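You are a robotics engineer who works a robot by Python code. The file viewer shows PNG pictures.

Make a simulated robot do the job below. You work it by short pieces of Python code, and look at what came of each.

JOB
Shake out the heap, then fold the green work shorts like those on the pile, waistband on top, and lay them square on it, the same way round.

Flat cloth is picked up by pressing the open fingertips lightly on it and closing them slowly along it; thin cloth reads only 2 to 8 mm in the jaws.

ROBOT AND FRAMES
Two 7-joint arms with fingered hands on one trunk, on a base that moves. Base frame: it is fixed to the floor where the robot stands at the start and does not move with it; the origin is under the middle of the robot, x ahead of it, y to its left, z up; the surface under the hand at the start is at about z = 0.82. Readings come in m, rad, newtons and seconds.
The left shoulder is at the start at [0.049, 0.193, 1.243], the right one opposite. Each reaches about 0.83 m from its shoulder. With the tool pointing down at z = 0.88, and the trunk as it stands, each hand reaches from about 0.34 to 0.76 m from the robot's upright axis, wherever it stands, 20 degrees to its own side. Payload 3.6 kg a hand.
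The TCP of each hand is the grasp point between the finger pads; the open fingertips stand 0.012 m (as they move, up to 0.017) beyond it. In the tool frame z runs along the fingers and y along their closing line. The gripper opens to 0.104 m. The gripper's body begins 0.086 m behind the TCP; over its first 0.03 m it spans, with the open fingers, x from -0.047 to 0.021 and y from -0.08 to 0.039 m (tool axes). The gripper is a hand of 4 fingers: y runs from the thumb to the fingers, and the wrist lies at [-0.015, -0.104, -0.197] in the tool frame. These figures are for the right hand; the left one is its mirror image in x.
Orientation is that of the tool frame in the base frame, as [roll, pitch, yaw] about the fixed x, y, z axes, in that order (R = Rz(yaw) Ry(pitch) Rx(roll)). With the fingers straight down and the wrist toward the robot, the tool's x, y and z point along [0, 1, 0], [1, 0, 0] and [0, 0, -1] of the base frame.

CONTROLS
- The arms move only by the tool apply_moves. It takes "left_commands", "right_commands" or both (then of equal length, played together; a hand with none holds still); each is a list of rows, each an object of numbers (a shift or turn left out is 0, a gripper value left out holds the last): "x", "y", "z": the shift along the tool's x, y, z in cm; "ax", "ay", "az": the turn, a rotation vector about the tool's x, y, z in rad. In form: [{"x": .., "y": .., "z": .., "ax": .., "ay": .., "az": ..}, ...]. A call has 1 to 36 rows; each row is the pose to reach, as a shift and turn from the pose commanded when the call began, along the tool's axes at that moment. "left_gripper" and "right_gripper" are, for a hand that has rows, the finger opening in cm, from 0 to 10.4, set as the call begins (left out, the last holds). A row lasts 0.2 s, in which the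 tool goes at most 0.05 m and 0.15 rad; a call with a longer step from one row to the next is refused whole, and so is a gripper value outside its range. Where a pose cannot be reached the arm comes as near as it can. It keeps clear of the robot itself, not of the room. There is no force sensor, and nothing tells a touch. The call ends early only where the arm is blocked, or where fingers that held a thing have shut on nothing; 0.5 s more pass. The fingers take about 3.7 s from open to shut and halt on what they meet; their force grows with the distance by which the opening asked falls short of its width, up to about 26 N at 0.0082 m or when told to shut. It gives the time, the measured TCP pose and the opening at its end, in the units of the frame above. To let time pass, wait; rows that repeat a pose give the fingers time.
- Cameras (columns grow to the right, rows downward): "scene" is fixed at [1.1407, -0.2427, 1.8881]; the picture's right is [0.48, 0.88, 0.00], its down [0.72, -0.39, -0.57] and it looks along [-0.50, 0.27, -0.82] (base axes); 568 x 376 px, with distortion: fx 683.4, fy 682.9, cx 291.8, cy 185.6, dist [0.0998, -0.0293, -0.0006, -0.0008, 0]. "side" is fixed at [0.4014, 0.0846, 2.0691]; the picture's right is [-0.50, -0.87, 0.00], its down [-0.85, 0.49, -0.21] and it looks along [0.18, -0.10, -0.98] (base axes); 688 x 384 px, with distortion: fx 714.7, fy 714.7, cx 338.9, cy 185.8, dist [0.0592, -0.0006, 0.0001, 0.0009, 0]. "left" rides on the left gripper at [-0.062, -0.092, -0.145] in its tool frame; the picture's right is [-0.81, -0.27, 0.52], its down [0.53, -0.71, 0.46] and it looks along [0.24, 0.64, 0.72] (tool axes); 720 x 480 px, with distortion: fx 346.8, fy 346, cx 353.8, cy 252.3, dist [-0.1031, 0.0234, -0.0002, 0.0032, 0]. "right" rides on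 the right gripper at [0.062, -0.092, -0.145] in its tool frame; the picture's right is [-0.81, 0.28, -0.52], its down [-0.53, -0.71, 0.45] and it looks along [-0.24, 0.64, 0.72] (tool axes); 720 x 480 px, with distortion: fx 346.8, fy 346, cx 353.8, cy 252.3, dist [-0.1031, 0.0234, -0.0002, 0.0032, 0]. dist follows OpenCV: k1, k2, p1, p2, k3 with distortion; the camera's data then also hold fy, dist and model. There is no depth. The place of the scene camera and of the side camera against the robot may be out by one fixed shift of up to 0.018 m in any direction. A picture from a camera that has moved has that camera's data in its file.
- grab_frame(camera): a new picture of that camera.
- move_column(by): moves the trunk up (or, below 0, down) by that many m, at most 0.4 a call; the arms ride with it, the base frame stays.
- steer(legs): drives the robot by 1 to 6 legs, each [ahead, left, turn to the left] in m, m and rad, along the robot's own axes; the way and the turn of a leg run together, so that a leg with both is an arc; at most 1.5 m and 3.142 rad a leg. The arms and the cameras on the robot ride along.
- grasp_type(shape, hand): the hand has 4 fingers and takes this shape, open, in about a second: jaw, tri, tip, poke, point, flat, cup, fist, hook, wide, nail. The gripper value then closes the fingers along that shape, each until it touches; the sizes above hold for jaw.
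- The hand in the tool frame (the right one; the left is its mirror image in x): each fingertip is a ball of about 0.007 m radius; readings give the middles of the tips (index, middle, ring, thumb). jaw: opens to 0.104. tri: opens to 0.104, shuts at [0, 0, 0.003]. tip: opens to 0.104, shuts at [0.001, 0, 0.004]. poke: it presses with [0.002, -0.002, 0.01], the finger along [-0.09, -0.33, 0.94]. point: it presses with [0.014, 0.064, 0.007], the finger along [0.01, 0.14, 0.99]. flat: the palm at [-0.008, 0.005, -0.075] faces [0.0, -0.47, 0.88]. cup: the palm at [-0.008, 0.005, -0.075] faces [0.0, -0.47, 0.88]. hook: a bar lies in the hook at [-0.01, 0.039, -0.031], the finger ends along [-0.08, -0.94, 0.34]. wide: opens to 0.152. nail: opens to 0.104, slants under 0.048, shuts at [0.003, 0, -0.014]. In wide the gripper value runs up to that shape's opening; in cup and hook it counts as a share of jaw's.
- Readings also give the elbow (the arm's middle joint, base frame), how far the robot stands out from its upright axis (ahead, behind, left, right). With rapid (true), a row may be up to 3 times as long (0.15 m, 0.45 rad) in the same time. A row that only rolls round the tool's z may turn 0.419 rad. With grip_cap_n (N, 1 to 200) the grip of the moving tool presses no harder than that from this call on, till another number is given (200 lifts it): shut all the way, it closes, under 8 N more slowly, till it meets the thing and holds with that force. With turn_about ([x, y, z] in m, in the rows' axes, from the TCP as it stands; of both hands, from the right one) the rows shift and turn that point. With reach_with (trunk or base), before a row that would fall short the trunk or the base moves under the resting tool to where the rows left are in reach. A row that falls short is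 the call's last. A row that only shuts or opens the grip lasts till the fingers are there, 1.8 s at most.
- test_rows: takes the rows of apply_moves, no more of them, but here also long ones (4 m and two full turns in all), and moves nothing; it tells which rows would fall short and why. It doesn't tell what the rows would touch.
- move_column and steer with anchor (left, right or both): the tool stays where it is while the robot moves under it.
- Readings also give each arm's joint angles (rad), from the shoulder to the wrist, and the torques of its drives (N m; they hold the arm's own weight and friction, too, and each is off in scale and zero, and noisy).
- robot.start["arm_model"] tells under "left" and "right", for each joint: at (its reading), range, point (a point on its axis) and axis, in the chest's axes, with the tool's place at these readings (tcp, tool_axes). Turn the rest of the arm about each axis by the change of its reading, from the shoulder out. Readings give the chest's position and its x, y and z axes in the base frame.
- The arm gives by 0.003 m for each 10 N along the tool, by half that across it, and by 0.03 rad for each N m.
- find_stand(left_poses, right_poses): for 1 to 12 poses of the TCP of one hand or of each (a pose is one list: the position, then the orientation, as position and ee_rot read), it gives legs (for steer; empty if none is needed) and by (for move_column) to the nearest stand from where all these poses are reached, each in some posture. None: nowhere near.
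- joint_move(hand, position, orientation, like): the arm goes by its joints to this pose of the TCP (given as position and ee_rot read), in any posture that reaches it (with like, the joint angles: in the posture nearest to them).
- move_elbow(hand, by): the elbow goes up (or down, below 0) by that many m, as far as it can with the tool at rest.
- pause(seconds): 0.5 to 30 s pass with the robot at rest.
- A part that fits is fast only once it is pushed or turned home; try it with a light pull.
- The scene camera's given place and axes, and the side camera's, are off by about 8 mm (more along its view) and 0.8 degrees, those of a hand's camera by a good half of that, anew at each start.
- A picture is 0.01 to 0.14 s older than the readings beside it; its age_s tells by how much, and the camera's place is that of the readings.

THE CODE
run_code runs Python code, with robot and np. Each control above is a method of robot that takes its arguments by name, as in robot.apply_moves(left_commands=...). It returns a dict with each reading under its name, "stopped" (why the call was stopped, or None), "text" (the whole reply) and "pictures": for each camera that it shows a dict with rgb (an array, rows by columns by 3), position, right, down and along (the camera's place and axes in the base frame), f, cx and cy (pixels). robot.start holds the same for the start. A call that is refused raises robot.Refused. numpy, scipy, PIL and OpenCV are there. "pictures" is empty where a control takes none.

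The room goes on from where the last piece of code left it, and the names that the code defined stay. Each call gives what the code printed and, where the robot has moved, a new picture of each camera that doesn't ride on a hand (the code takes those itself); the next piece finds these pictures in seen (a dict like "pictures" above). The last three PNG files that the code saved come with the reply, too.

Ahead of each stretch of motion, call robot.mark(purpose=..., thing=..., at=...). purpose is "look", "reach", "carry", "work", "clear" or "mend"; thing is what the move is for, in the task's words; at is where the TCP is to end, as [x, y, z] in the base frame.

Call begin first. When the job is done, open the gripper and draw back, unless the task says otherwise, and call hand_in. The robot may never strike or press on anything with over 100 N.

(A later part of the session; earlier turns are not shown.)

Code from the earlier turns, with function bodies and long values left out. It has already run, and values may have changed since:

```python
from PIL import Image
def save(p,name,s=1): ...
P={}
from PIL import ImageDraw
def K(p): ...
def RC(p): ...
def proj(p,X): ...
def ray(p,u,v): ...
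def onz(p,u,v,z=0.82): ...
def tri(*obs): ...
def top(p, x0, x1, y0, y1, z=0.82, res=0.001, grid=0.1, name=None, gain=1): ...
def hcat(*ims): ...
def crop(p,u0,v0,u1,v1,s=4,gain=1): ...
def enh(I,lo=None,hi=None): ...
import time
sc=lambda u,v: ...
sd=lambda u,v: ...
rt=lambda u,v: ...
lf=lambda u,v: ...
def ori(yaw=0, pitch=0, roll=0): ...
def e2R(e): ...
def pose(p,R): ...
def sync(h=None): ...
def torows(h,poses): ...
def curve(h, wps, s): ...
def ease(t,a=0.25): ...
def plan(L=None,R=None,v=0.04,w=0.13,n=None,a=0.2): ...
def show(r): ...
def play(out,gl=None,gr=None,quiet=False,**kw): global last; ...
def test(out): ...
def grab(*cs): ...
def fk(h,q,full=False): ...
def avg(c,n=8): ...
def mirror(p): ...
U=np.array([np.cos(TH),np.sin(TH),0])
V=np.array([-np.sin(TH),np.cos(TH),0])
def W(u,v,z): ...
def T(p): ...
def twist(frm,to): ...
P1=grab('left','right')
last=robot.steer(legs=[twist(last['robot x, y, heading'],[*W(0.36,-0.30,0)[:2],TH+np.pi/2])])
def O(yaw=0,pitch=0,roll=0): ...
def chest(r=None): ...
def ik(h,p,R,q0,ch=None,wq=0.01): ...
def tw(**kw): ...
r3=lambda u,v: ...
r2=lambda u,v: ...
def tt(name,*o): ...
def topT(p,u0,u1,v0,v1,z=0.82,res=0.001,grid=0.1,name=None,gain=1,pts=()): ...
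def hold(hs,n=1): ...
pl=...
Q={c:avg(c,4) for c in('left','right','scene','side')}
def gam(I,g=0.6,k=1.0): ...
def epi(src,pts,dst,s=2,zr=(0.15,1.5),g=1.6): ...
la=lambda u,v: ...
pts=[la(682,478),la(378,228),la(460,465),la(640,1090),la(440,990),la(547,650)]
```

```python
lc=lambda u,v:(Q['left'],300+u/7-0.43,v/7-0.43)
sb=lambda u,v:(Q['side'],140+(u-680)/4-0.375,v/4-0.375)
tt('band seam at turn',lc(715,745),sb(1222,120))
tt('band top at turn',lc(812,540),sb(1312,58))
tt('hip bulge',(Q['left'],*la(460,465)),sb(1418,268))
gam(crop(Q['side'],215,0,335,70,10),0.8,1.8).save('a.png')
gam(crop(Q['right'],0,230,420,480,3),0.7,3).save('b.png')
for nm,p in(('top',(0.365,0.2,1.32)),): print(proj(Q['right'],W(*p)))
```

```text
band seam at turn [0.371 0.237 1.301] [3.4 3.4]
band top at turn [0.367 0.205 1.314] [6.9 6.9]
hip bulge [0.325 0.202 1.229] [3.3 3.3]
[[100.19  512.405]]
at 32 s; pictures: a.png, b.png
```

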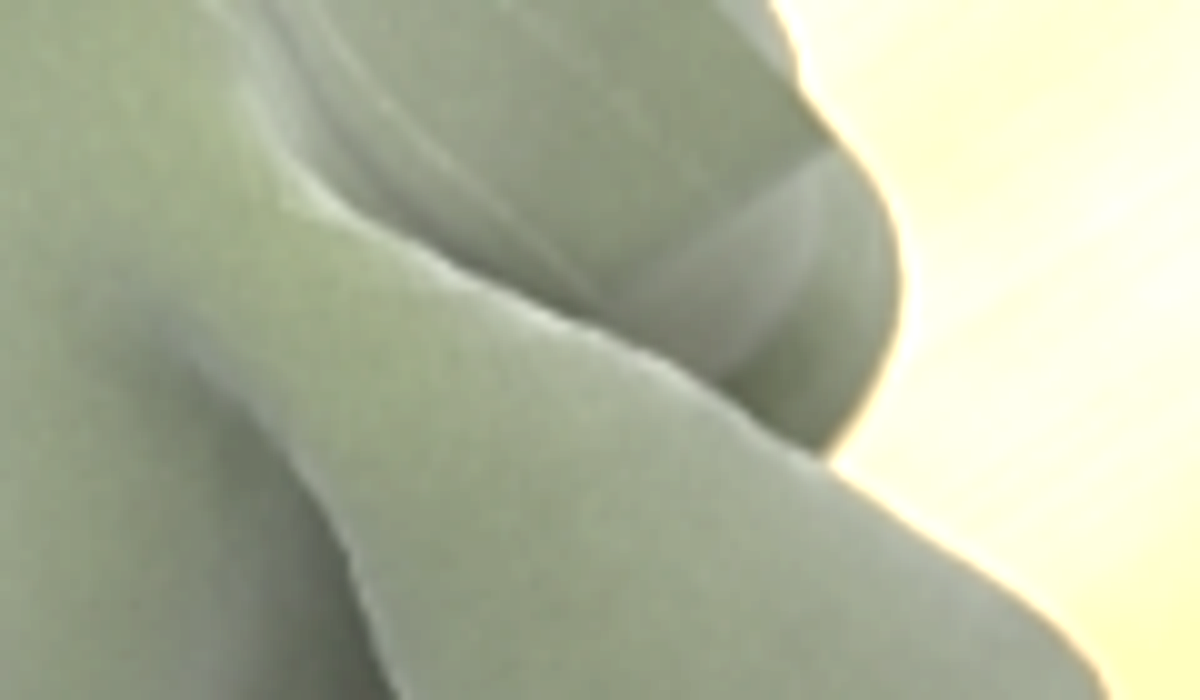

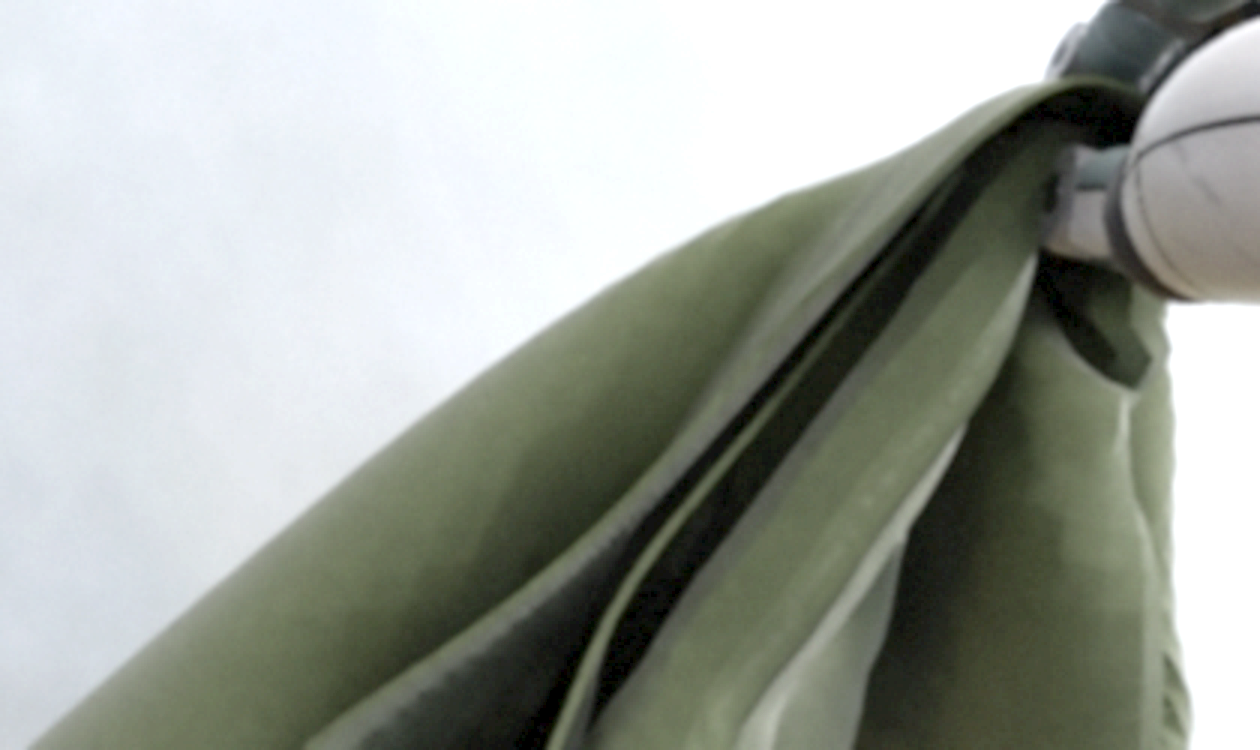

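```python
def D3(a): return a[0]*U+a[1]*V+np.array([0,0,a[2]])
def Ozy(z,y):
    z=D3(z);z/=np.linalg.norm(z);y=D3(y);y=y-z*(y@z);y/=np.linalg.norm(y);return np.array([np.cross(y,z),y,z]).T
RL=Ozy((0.62,0.76,-0.15),(-0.76,0.62,0.15))
pl=plan(R=[(W(0.44,0.38,1.42),O(20,38))],L=[(W(0.32,0.23,1.30),RL)],v=0.03)
print(len(pl['left']));test(pl)
q,e1,e2=ik('left',W(0.32,0.23,1.30),RL,np.array(last['left_joint angles']));print(q,e1,e2,[T(chest()[0]+chest()[1]@p) for p in fk('left',q,True)[2]])
```

```text
17
every row is in reach
left fingertips at the last pose, as now bent (base frame): [[0.646, -0.004, 1.314], [0.642, -0.004, 1.297], [0.635, -0.007, 1.282], [0.739, -0.072, 1.291]]
right fingertips at the last pose, as now bent (base frame): [[0.778, 0.142, 1.435], [0.793, 0.15, 1.435], [0.811, 0.152, 1.435], [0.789, 0.13, 1.43]]
[ 0.952 -0.401 -0.249  2.309 -0.387 -1.399  1.252] 1.345019774362683e-05 6.348334231377688e-05 [array([ 0.228, -0.257,  1.243]), array([ 0.16 , -0.258,  1.243]), array([ 0.196, -0.209,  1.172]), array([ 0.287, -0.074,  1.024]), array([ 0.291, -0.029,  1.109]), array([0.272, 0.012, 1.3  ]), array([0.275, 0.066, 1.298])]
at 32 s; pictures: scene, side
```

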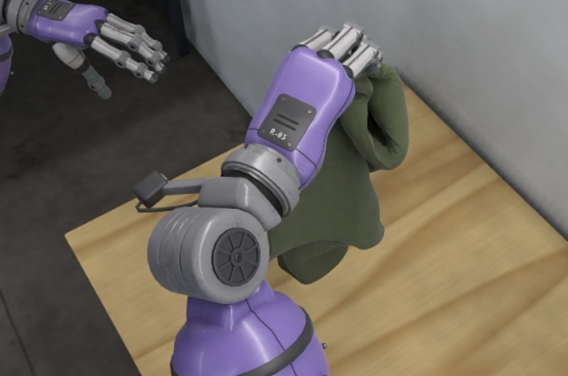

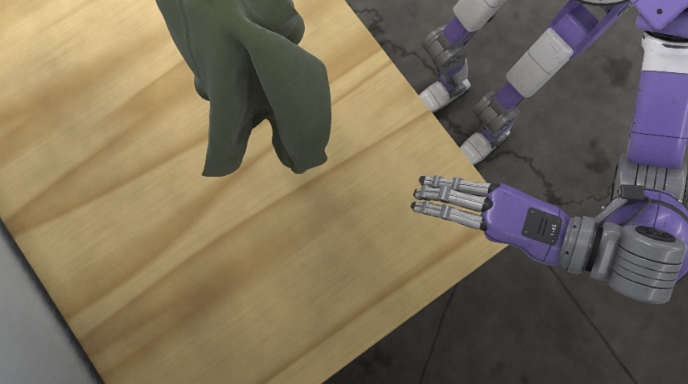

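```python
robot.mark(purpose='reach',thing='left side of the waistband',at=list(map(float,W(0.41,0.33,1.32))))
play(pl,gl=5.0)
time.sleep(2)
Q4=grab('left','right')
gam(crop(Q4['left'],0,0,720,480,2),0.8,1.6).save('a.png'); gam(crop(Q4['right'],0,0,720,480,2),0.7,2.2).save('b.png')
print(last['left_fingertips'])
```

```text
t=35.8 stopped: None
  left [ 0.69 -0.04  1.3 ] err [-0.6 -0.2  0.4] rot err 0.003 open 0.0491 q [ 1.11  0.01 -0.46  2.31 -0.26 -1.56  1.7 ]
  right [0.794 0.121 1.42 ] err [-1.7 -0.6  0.3] rot err 0.005 open 0.0138 q [ 2.04  0.39 -0.74  1.24 -2.27  1.18 -2.83]
[[-0.006, 0.0321, 0.0044], [0.0111, 0.0317, 0.0038], [0.0267, 0.0329, -0.0003], [0.0001, -0.0321, 0.0031]]
at 38 s; pictures: scene, side, a.png, b.png
```

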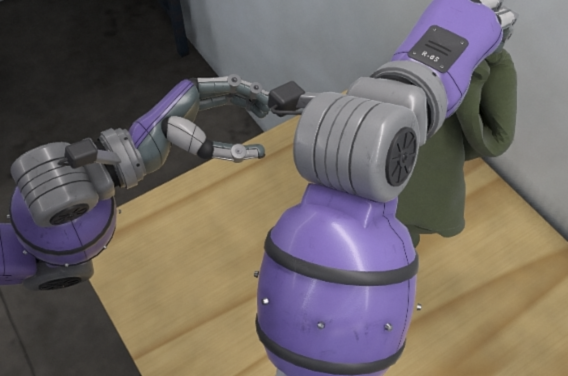

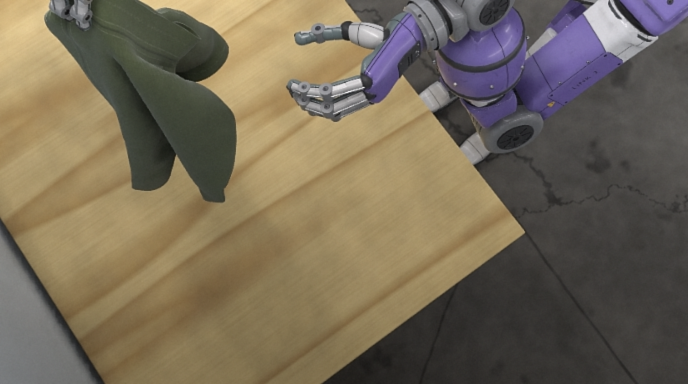

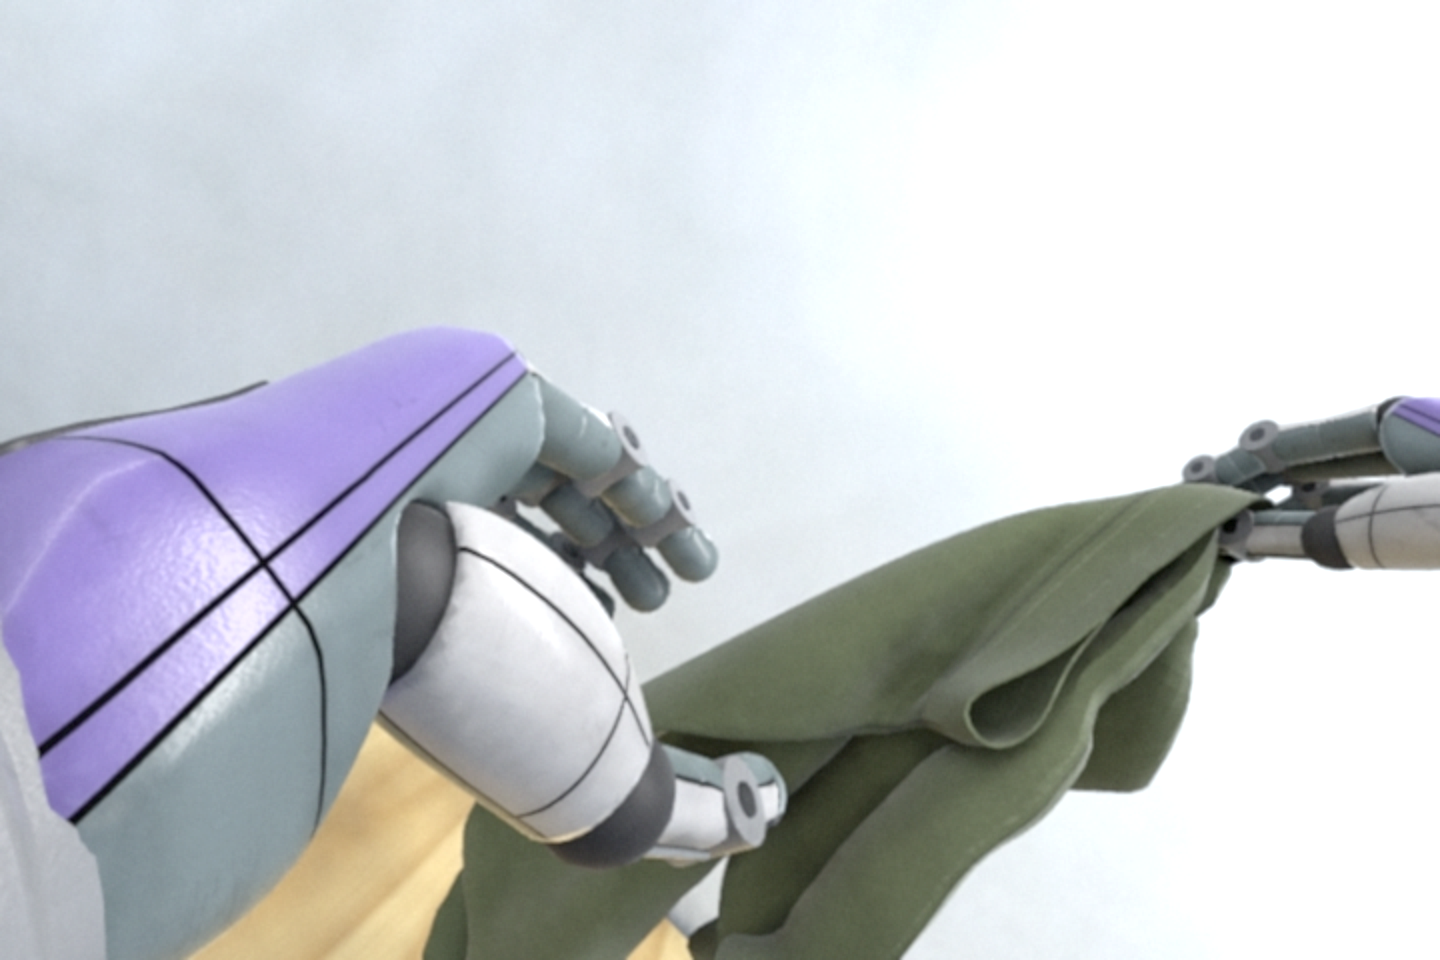

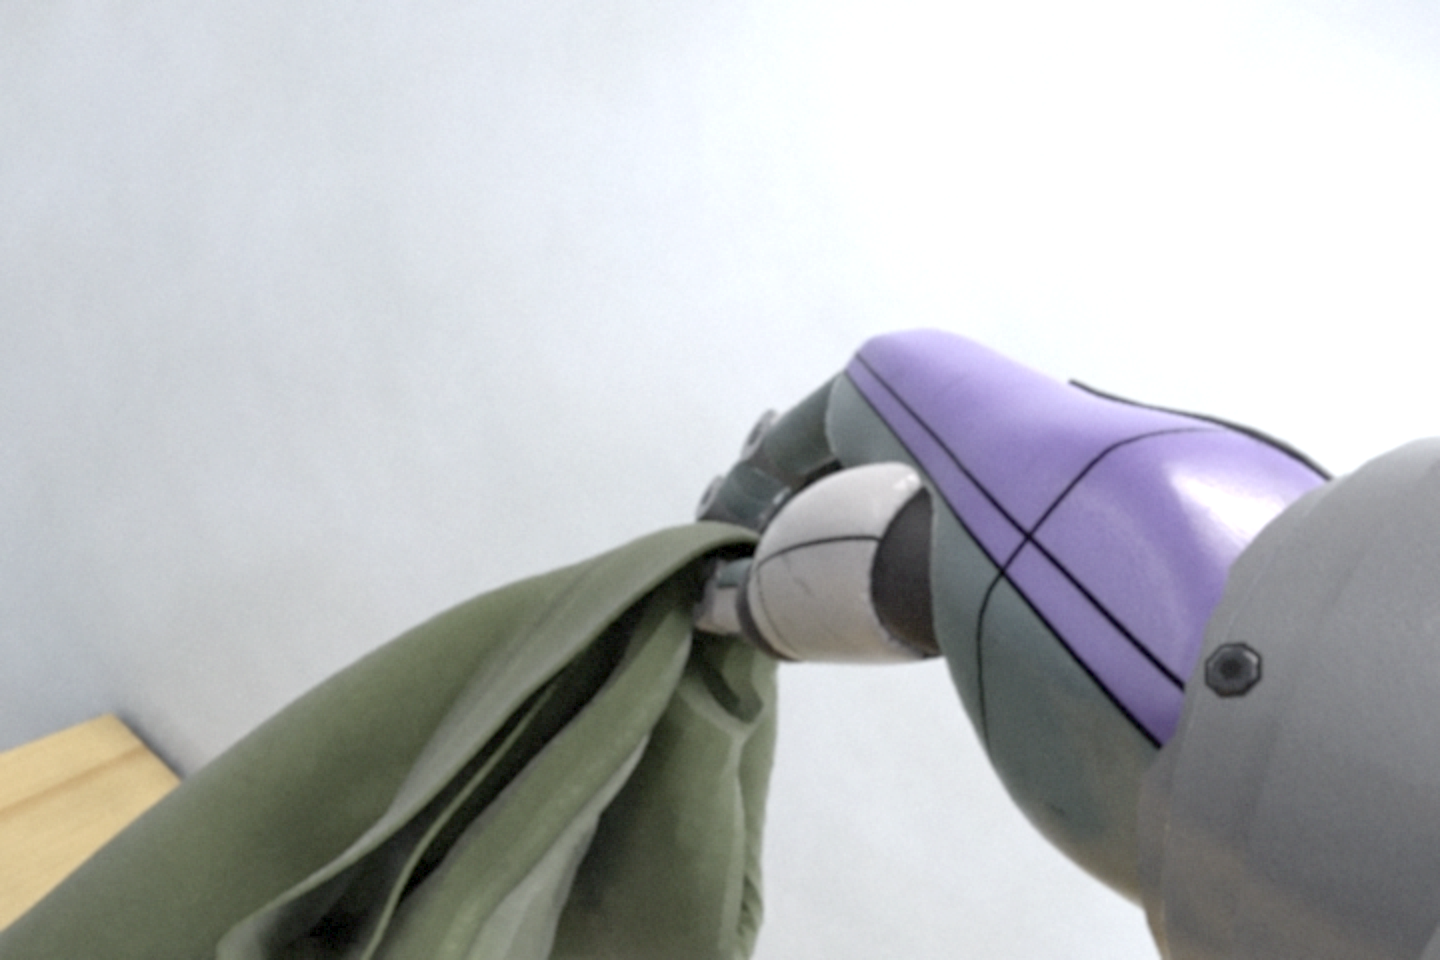

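```python
Q5=grab('left','right','side')
gam(crop(Q5['left'],420,220,640,420,6),0.8,1.9).save('a.png')
gam(crop(Q5['side'],30,0,260,215,5),0.8,1.9).save('b.png')
pts=[(485,358),(498,374),(520,362),(545,320),(460,358)]
I=epi(Q5['left'],pts,Q5['side'],s=5,zr=(0.2,0.45)); I.crop((300,0,1500,700)).save('c.png')
```

```text
at 39 s; pictures: a.png, b.png, c.png
```

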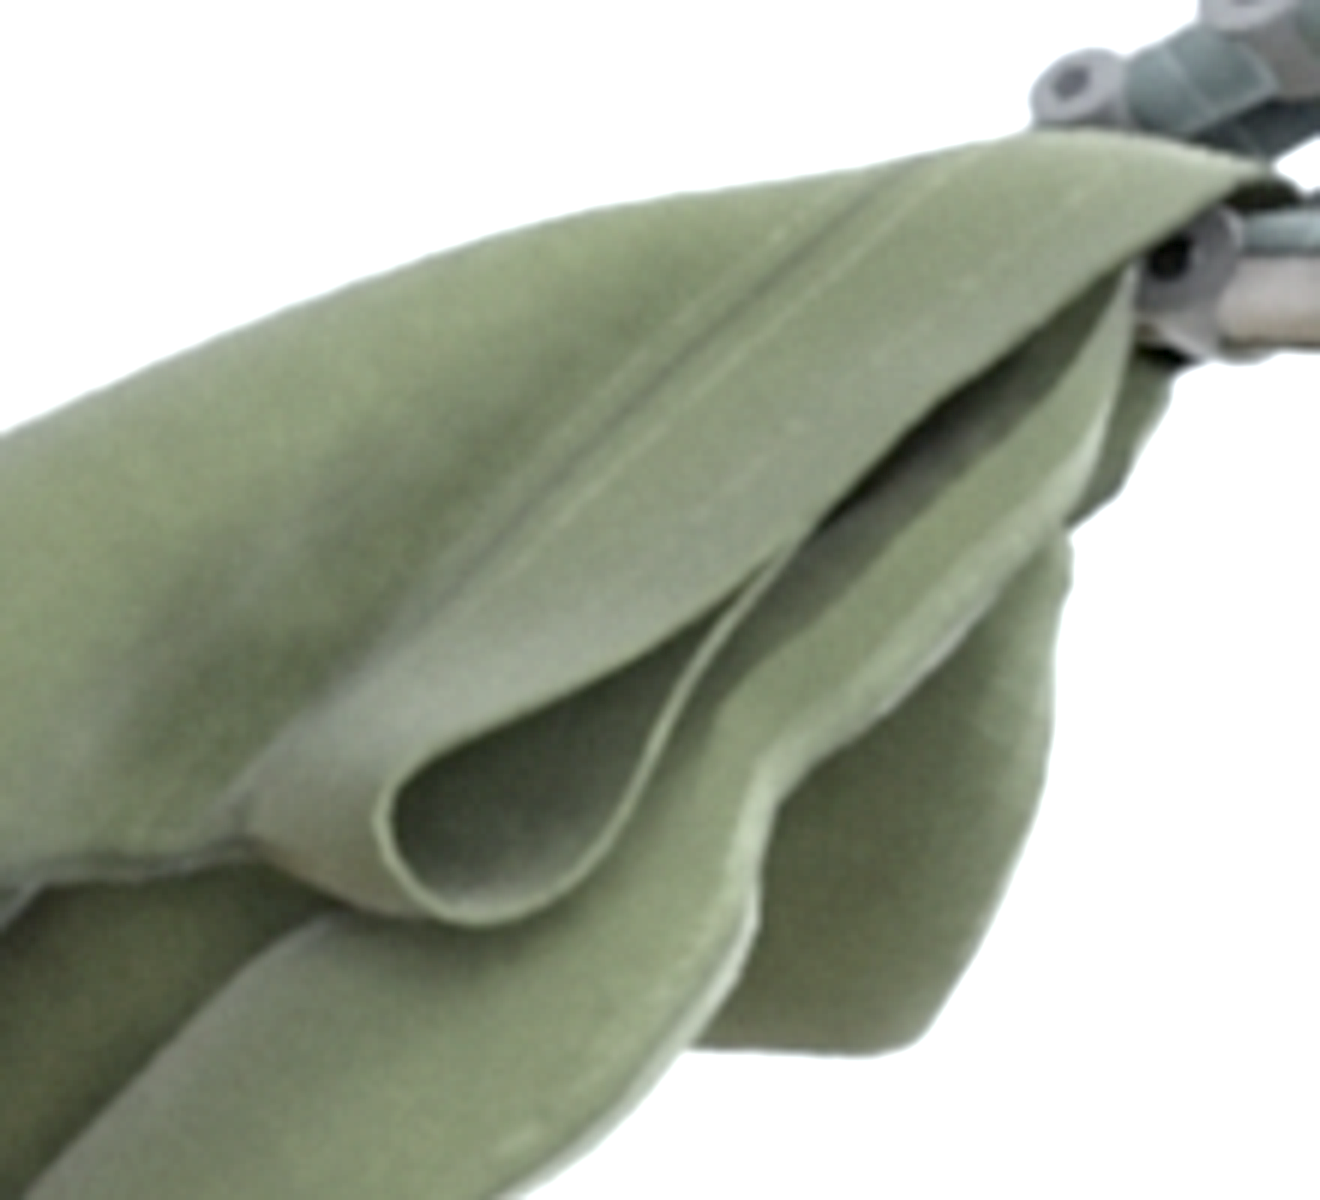

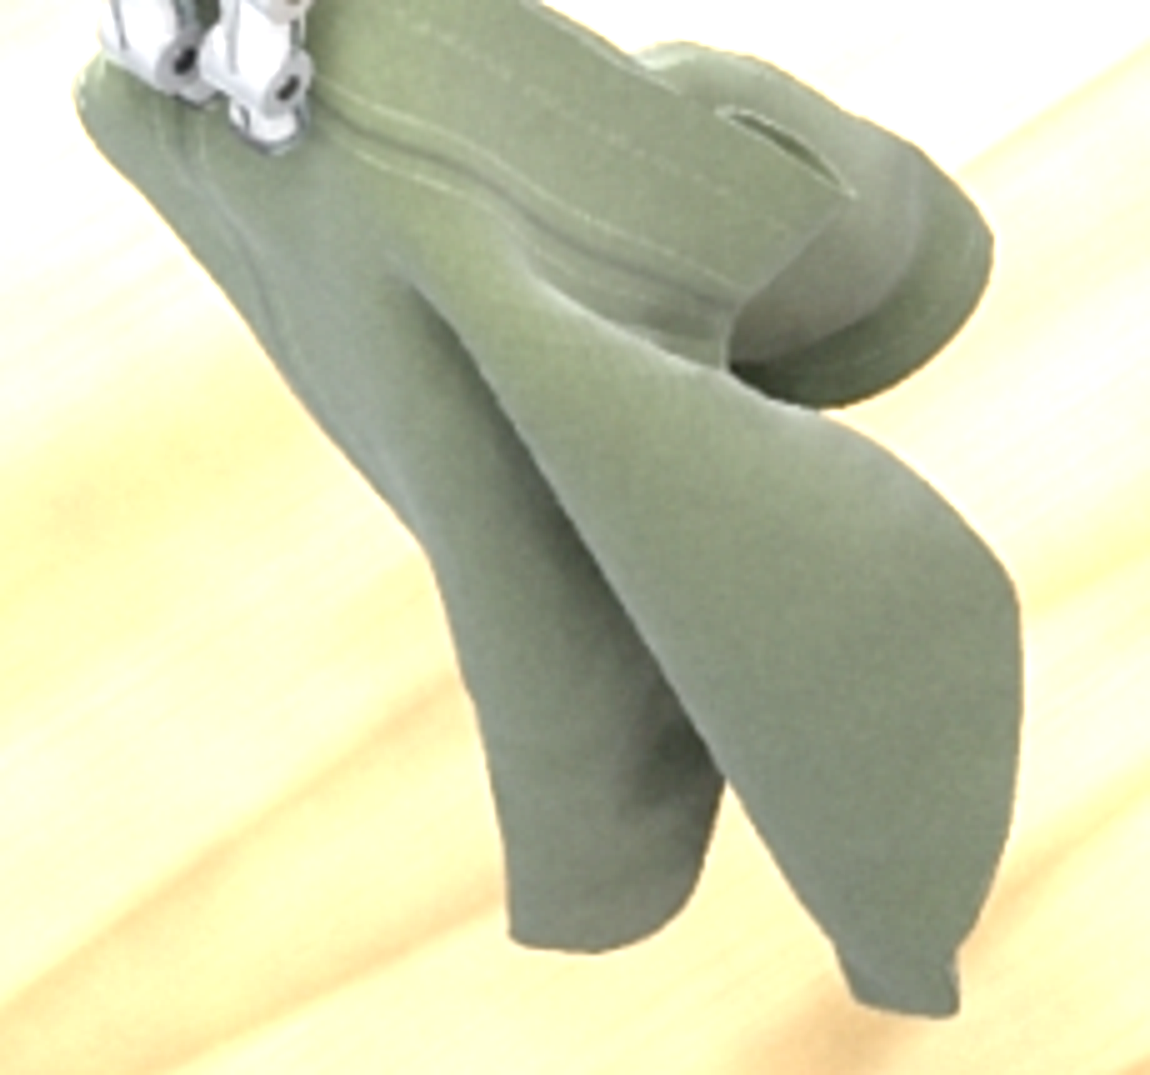

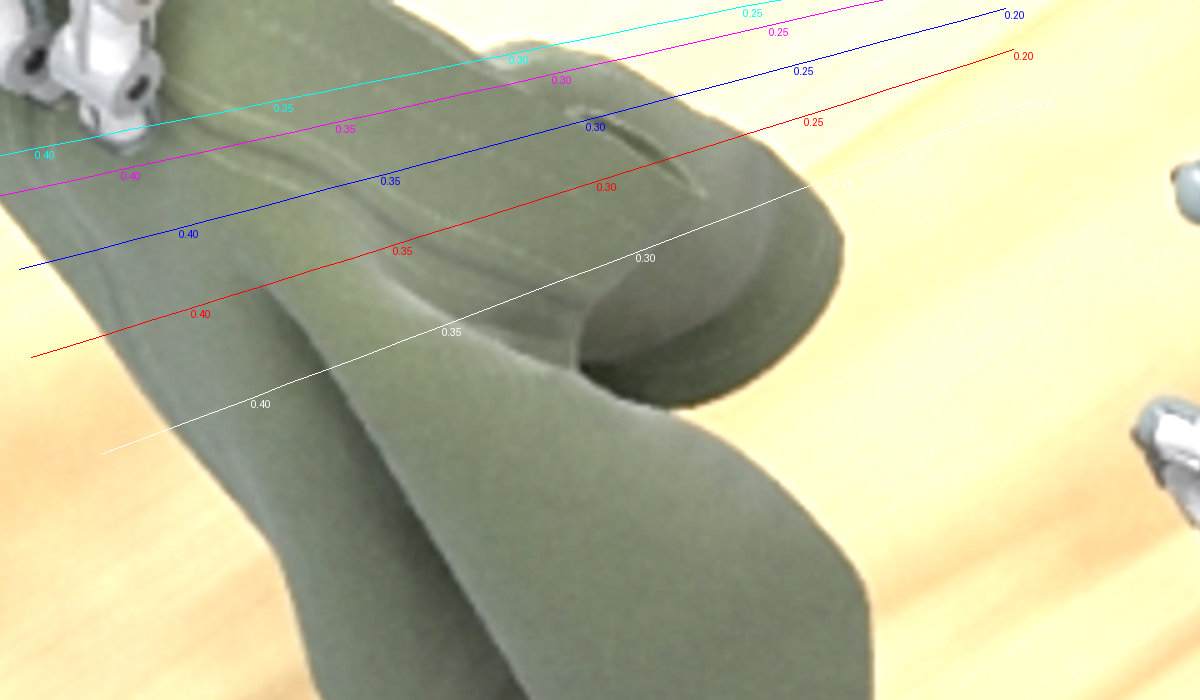

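```python
l5=lambda u,v:(Q5['left'],420+u/6-0.42,220+v/6-0.42)
s5=lambda u,v:(Q5['side'],30+u/5-0.4,v/5-0.4)
r4=lambda u,v:(Q4['right'],u/2-0.25,v/2-0.25)
a=tt('loop tip',l5(378,815),s5(852,193))
b=tt('seam at tip',l5(235,815),s5(735,310))
tt('rim meets front',l5(790,550),s5(715,112))
def tips(h,r=None):
    r=r or last; return np.array(r[h+'_position'])+np.array(r[h+'_fingertips'])@e2R(r[h+'_ee_rot']).T
print([T(p) for p in tips('right')]); print([T(p) for p in tips('left')])
print('right index in side',proj(Q5['side'],tips('right')[0]),'seen',s5(268,125)[1:])
print('left tips in side',proj(Q5['side'],tips('left')),'left tips in left cam',proj(Q5['left'],tips('left'))*2)
print('right tips in left cam',(proj(Q5['left'],tips('right'))-[420,220])*6)
for nm,(u,v) in dict(tip=(378,815),bottom=(480,920),back=(620,820),back2=(700,660),front=(560,700),front2=(800,540),top=(1270,175)).items():
    d=ray(*l5(u,v)); print(nm,[T(Q5['left']['position']+t*d) for t in(0.27,0.28,0.29)])
I=epi(Q5['left'],[l5(378,815)[1:],l5(560,700)[1:],l5(700,660)[1:],l5(800,540)[1:],l5(1000,350)[1:]],Q5['right'],s=2,zr=(0.2,0.36),g=2.5); I.save('a.png')
```

```text
loop tip [0.407 0.316 1.315] [3.6 3.6]
seam at tip [0.408 0.352 1.293] [3.2 3.2]
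rim meets front [0.416 0.332 1.37 ] [7.8 7.8]
[array([0.424, 0.402, 1.436]), array([0.44 , 0.407, 1.434]), array([0.458, 0.408, 1.435]), array([0.435, 0.388, 1.429])]
[array([0.299, 0.254, 1.31 ]), array([0.296, 0.253, 1.294]), array([0.289, 0.25 , 1.279]), array([0.346, 0.212, 1.295])]
right index in side [[87.765 16.364]] seen (83.19999999999999, 24.6)
left tips in side [[299.376  80.264]
 [302.769  87.36 ]
 [308.614  94.83 ]
 [307.241  33.722]] left tips in left cam [[701.78  535.496]
 [654.502 565.771]
 [604.705 583.877]
 [752.276 749.128]]
right tips in left cam [[ 971.436  145.806]
 [1022.211  217.966]
 [1107.701  295.734]
 [1027.542  239.767]]
tip [array([0.407, 0.308, 1.318]), array([0.411, 0.318, 1.316]), array([0.414, 0.327, 1.314])]
bottom [array([0.422, 0.302, 1.319]), array([0.426, 0.311, 1.317]), array([0.43 , 0.32 , 1.315])]
back [array([0.424, 0.305, 1.338]), array([0.428, 0.314, 1.337]), array([0.433, 0.323, 1.336])]
back2 [array([0.418, 0.309, 1.357]), array([0.421, 0.318, 1.357]), array([0.425, 0.328, 1.356])]
front [array([0.411, 0.311, 1.342]), array([0.415, 0.32 , 1.341]), array([0.419, 0.329, 1.34 ])]
front2 [array([0.415, 0.311, 1.375]), array([0.419, 0.32 , 1.375]), array([0.422, 0.329, 1.375])]
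top [array([0.414, 0.302, 1.435]), array([0.418, 0.311, 1.438]), array([0.422, 0.32 , 1.44 ])]
at 39 s; pictures: a.png
```

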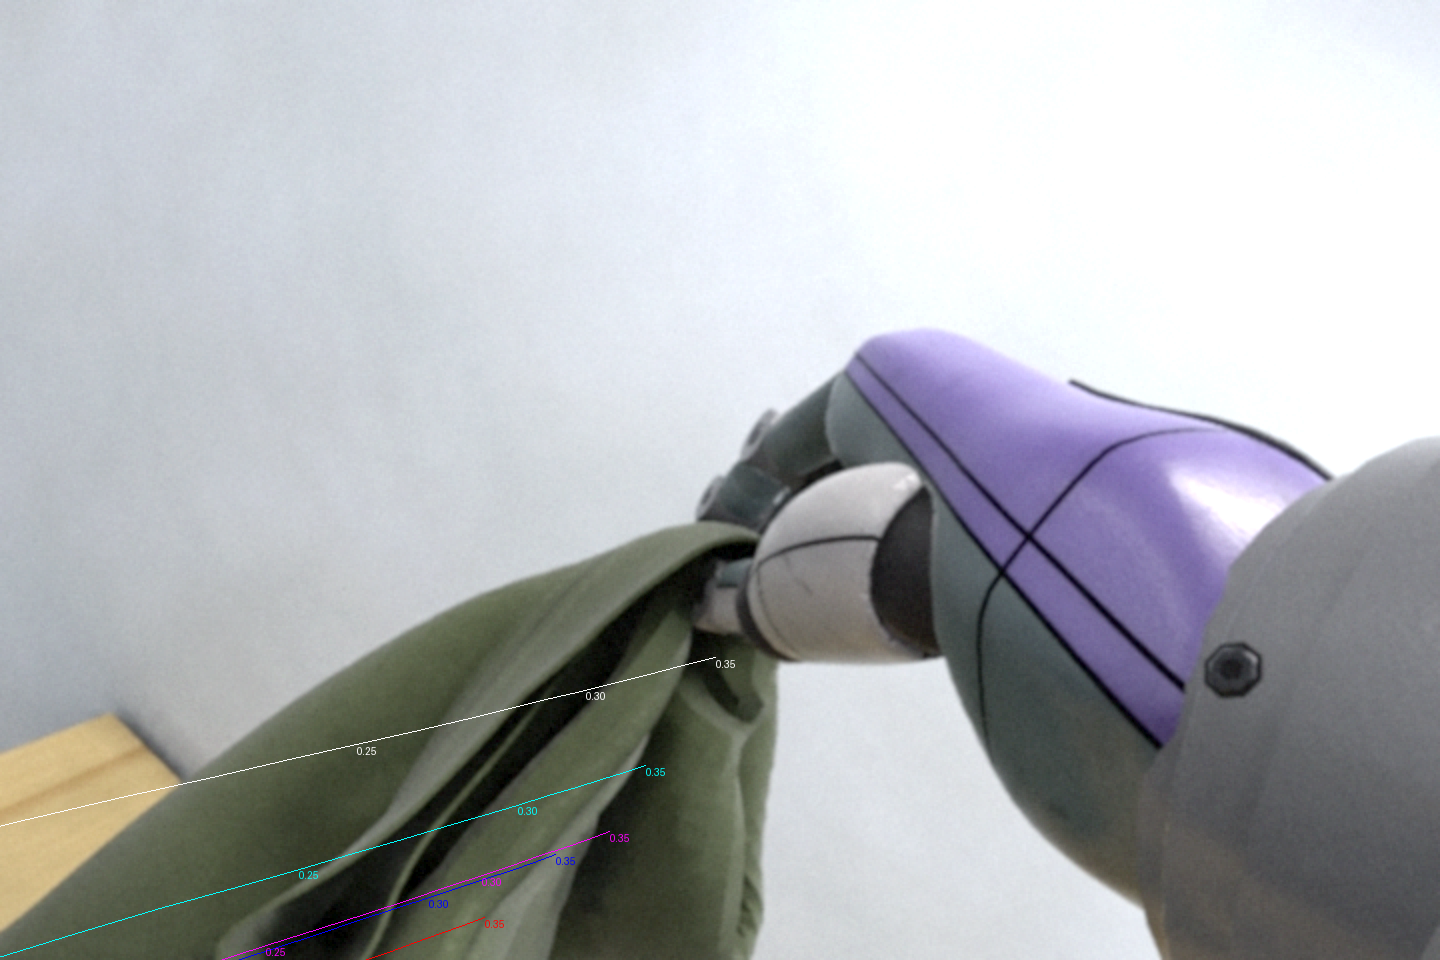

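```python
gam(crop(P1['right'],385,40,500,155,9),0.8,1.9).save('a.png')
gam(crop(Q['left'],485,175,625,270,9),0.9,1.2).save('b.png')
hcat(topT(P['left'],0.85,1.35,0.15,0.7,z=0.845,gain=1.2),topT(P1['right'],0.85,1.35,0.15,0.7,z=0.845,gain=1.8),topT(Q['left'],0.85,1.35,0.15,0.7,z=0.845,gain=1.1)).save('c.png')
```

```text
at 39 s; pictures: a.png, b.png, c.png
```

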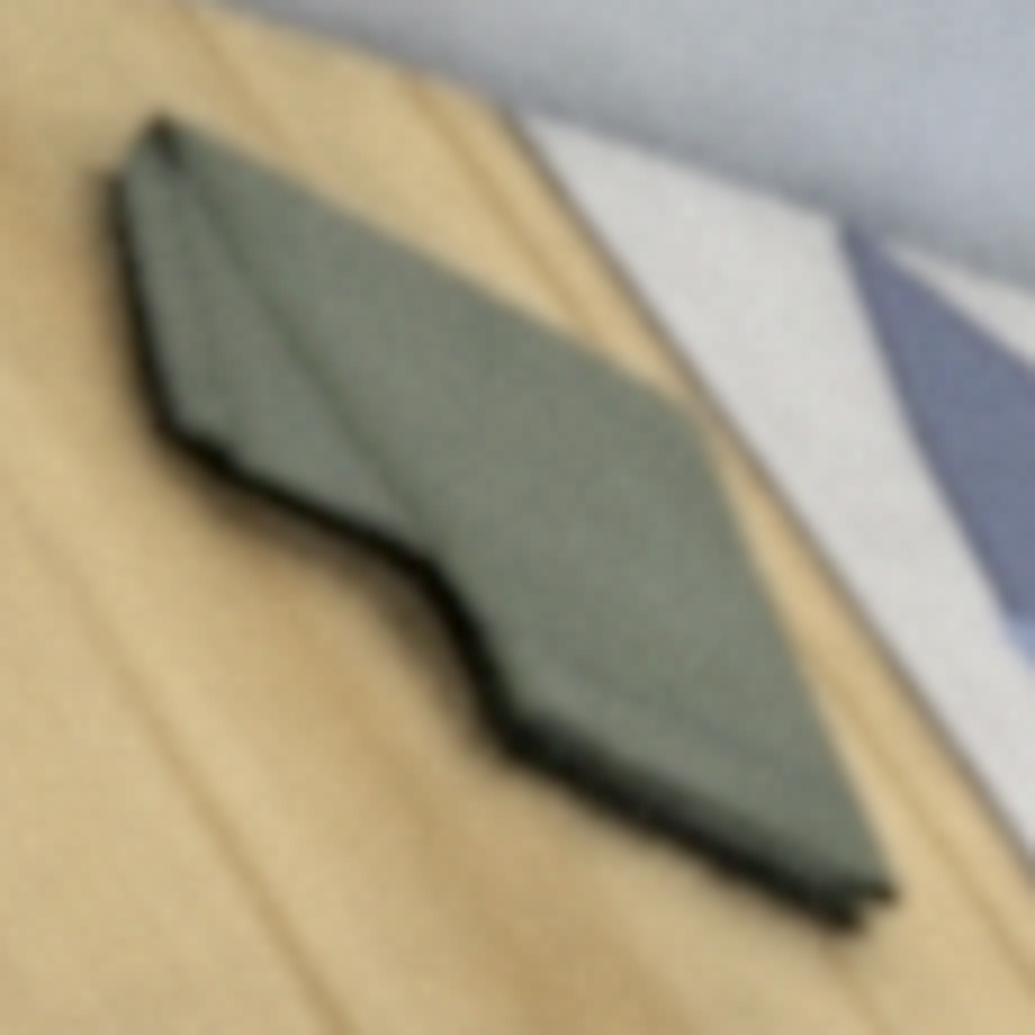

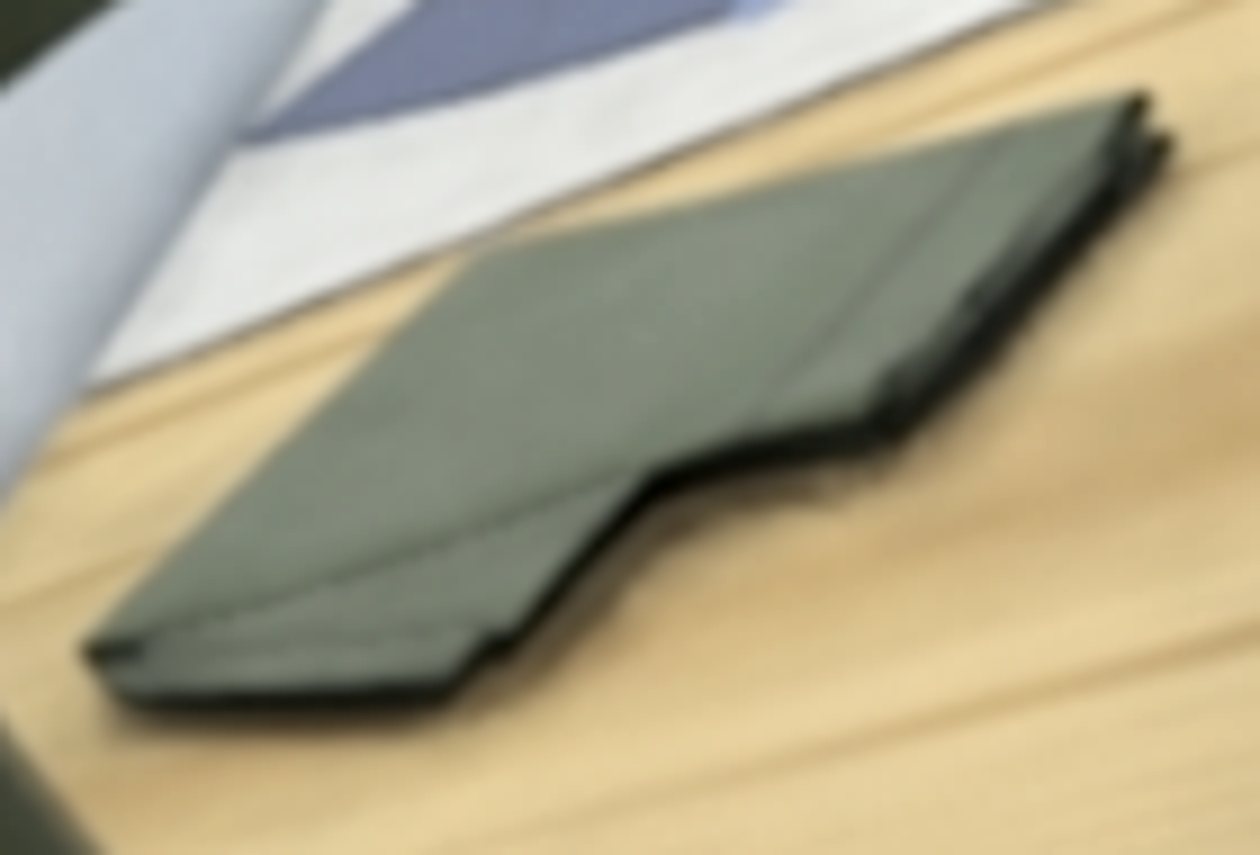

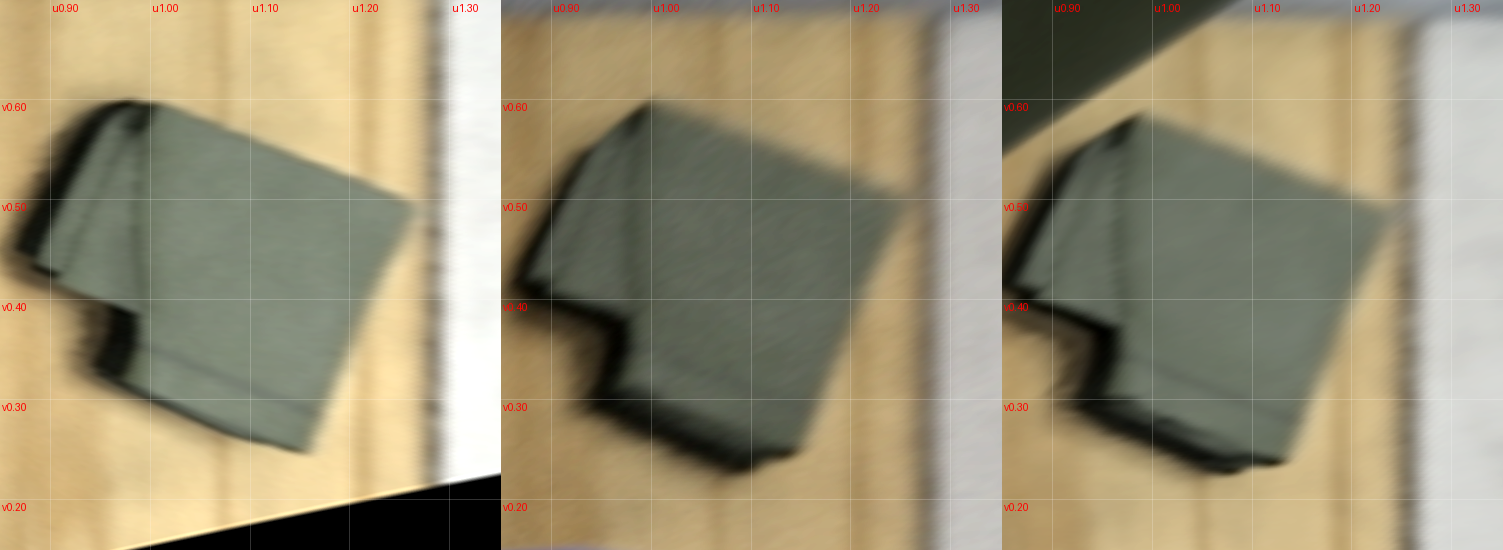

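```python
RL=Ozy((0.5,0.86,-0.12),(-0.86,0.5,0.0))
pl=plan(L=[(W(0.41,0.285,1.328),RL)],v=0.025); test(pl)
play(pl,gl=3.8)
Q6=grab('left','right','side')
def over(p,hs=('left',),s=2,off=(0,0),box=None,g=1.7):
    box=box or (0,0,p['rgb'].shape[1],p['rgb'].shape[0])
    I=gam(crop(p,*box,s),0.8,g);D=ImageDraw.Draw(I)
    for h in hs:
        for u,v in proj(p,tips(h)):
            x,y=(u+off[0]-box[0]+0.5)*s,(v+off[1]-box[1]+0.5)*s; D.ellipse([x-4,y-4,x+4,y+4],outline='red')
    return I
over(Q6['left'],s=4,box=(260,180,600,460)).save('a.png'); over(Q6['right'],s=2,g=2.2).save('b.png'); over(Q6['side'],('left','right'),s=5,box=(60,0,300,150)).save('c.png')
print([T(p) for p in tips('left')])
```

```text
every row is in reach
left fingertips at the last pose, as now bent (base frame): [[0.747, 0.041, 1.334], [0.746, 0.039, 1.317], [0.743, 0.034, 1.301], [0.804, 0.013, 1.328]]
t=40.8 stopped: None
  left [0.774 0.024 1.328] err [-0.4 -0.5  0.4] rot err 0.004 open 0.0371 q [ 1.48 -0.09 -0.78  1.84 -0.4  -1.71  2.22]
  right [0.794 0.121 1.42 ] err [-1.5  0.1  0.2] rot err 0.004 open 0.0138 q [ 2.05  0.39 -0.74  1.24 -2.27  1.18 -2.83]
[array([0.39 , 0.301, 1.335]), array([0.387, 0.299, 1.317]), array([0.384, 0.296, 1.302]), array([0.434, 0.274, 1.328])]
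at 41 s; pictures: scene, side, a.png, b.png, c.png
```

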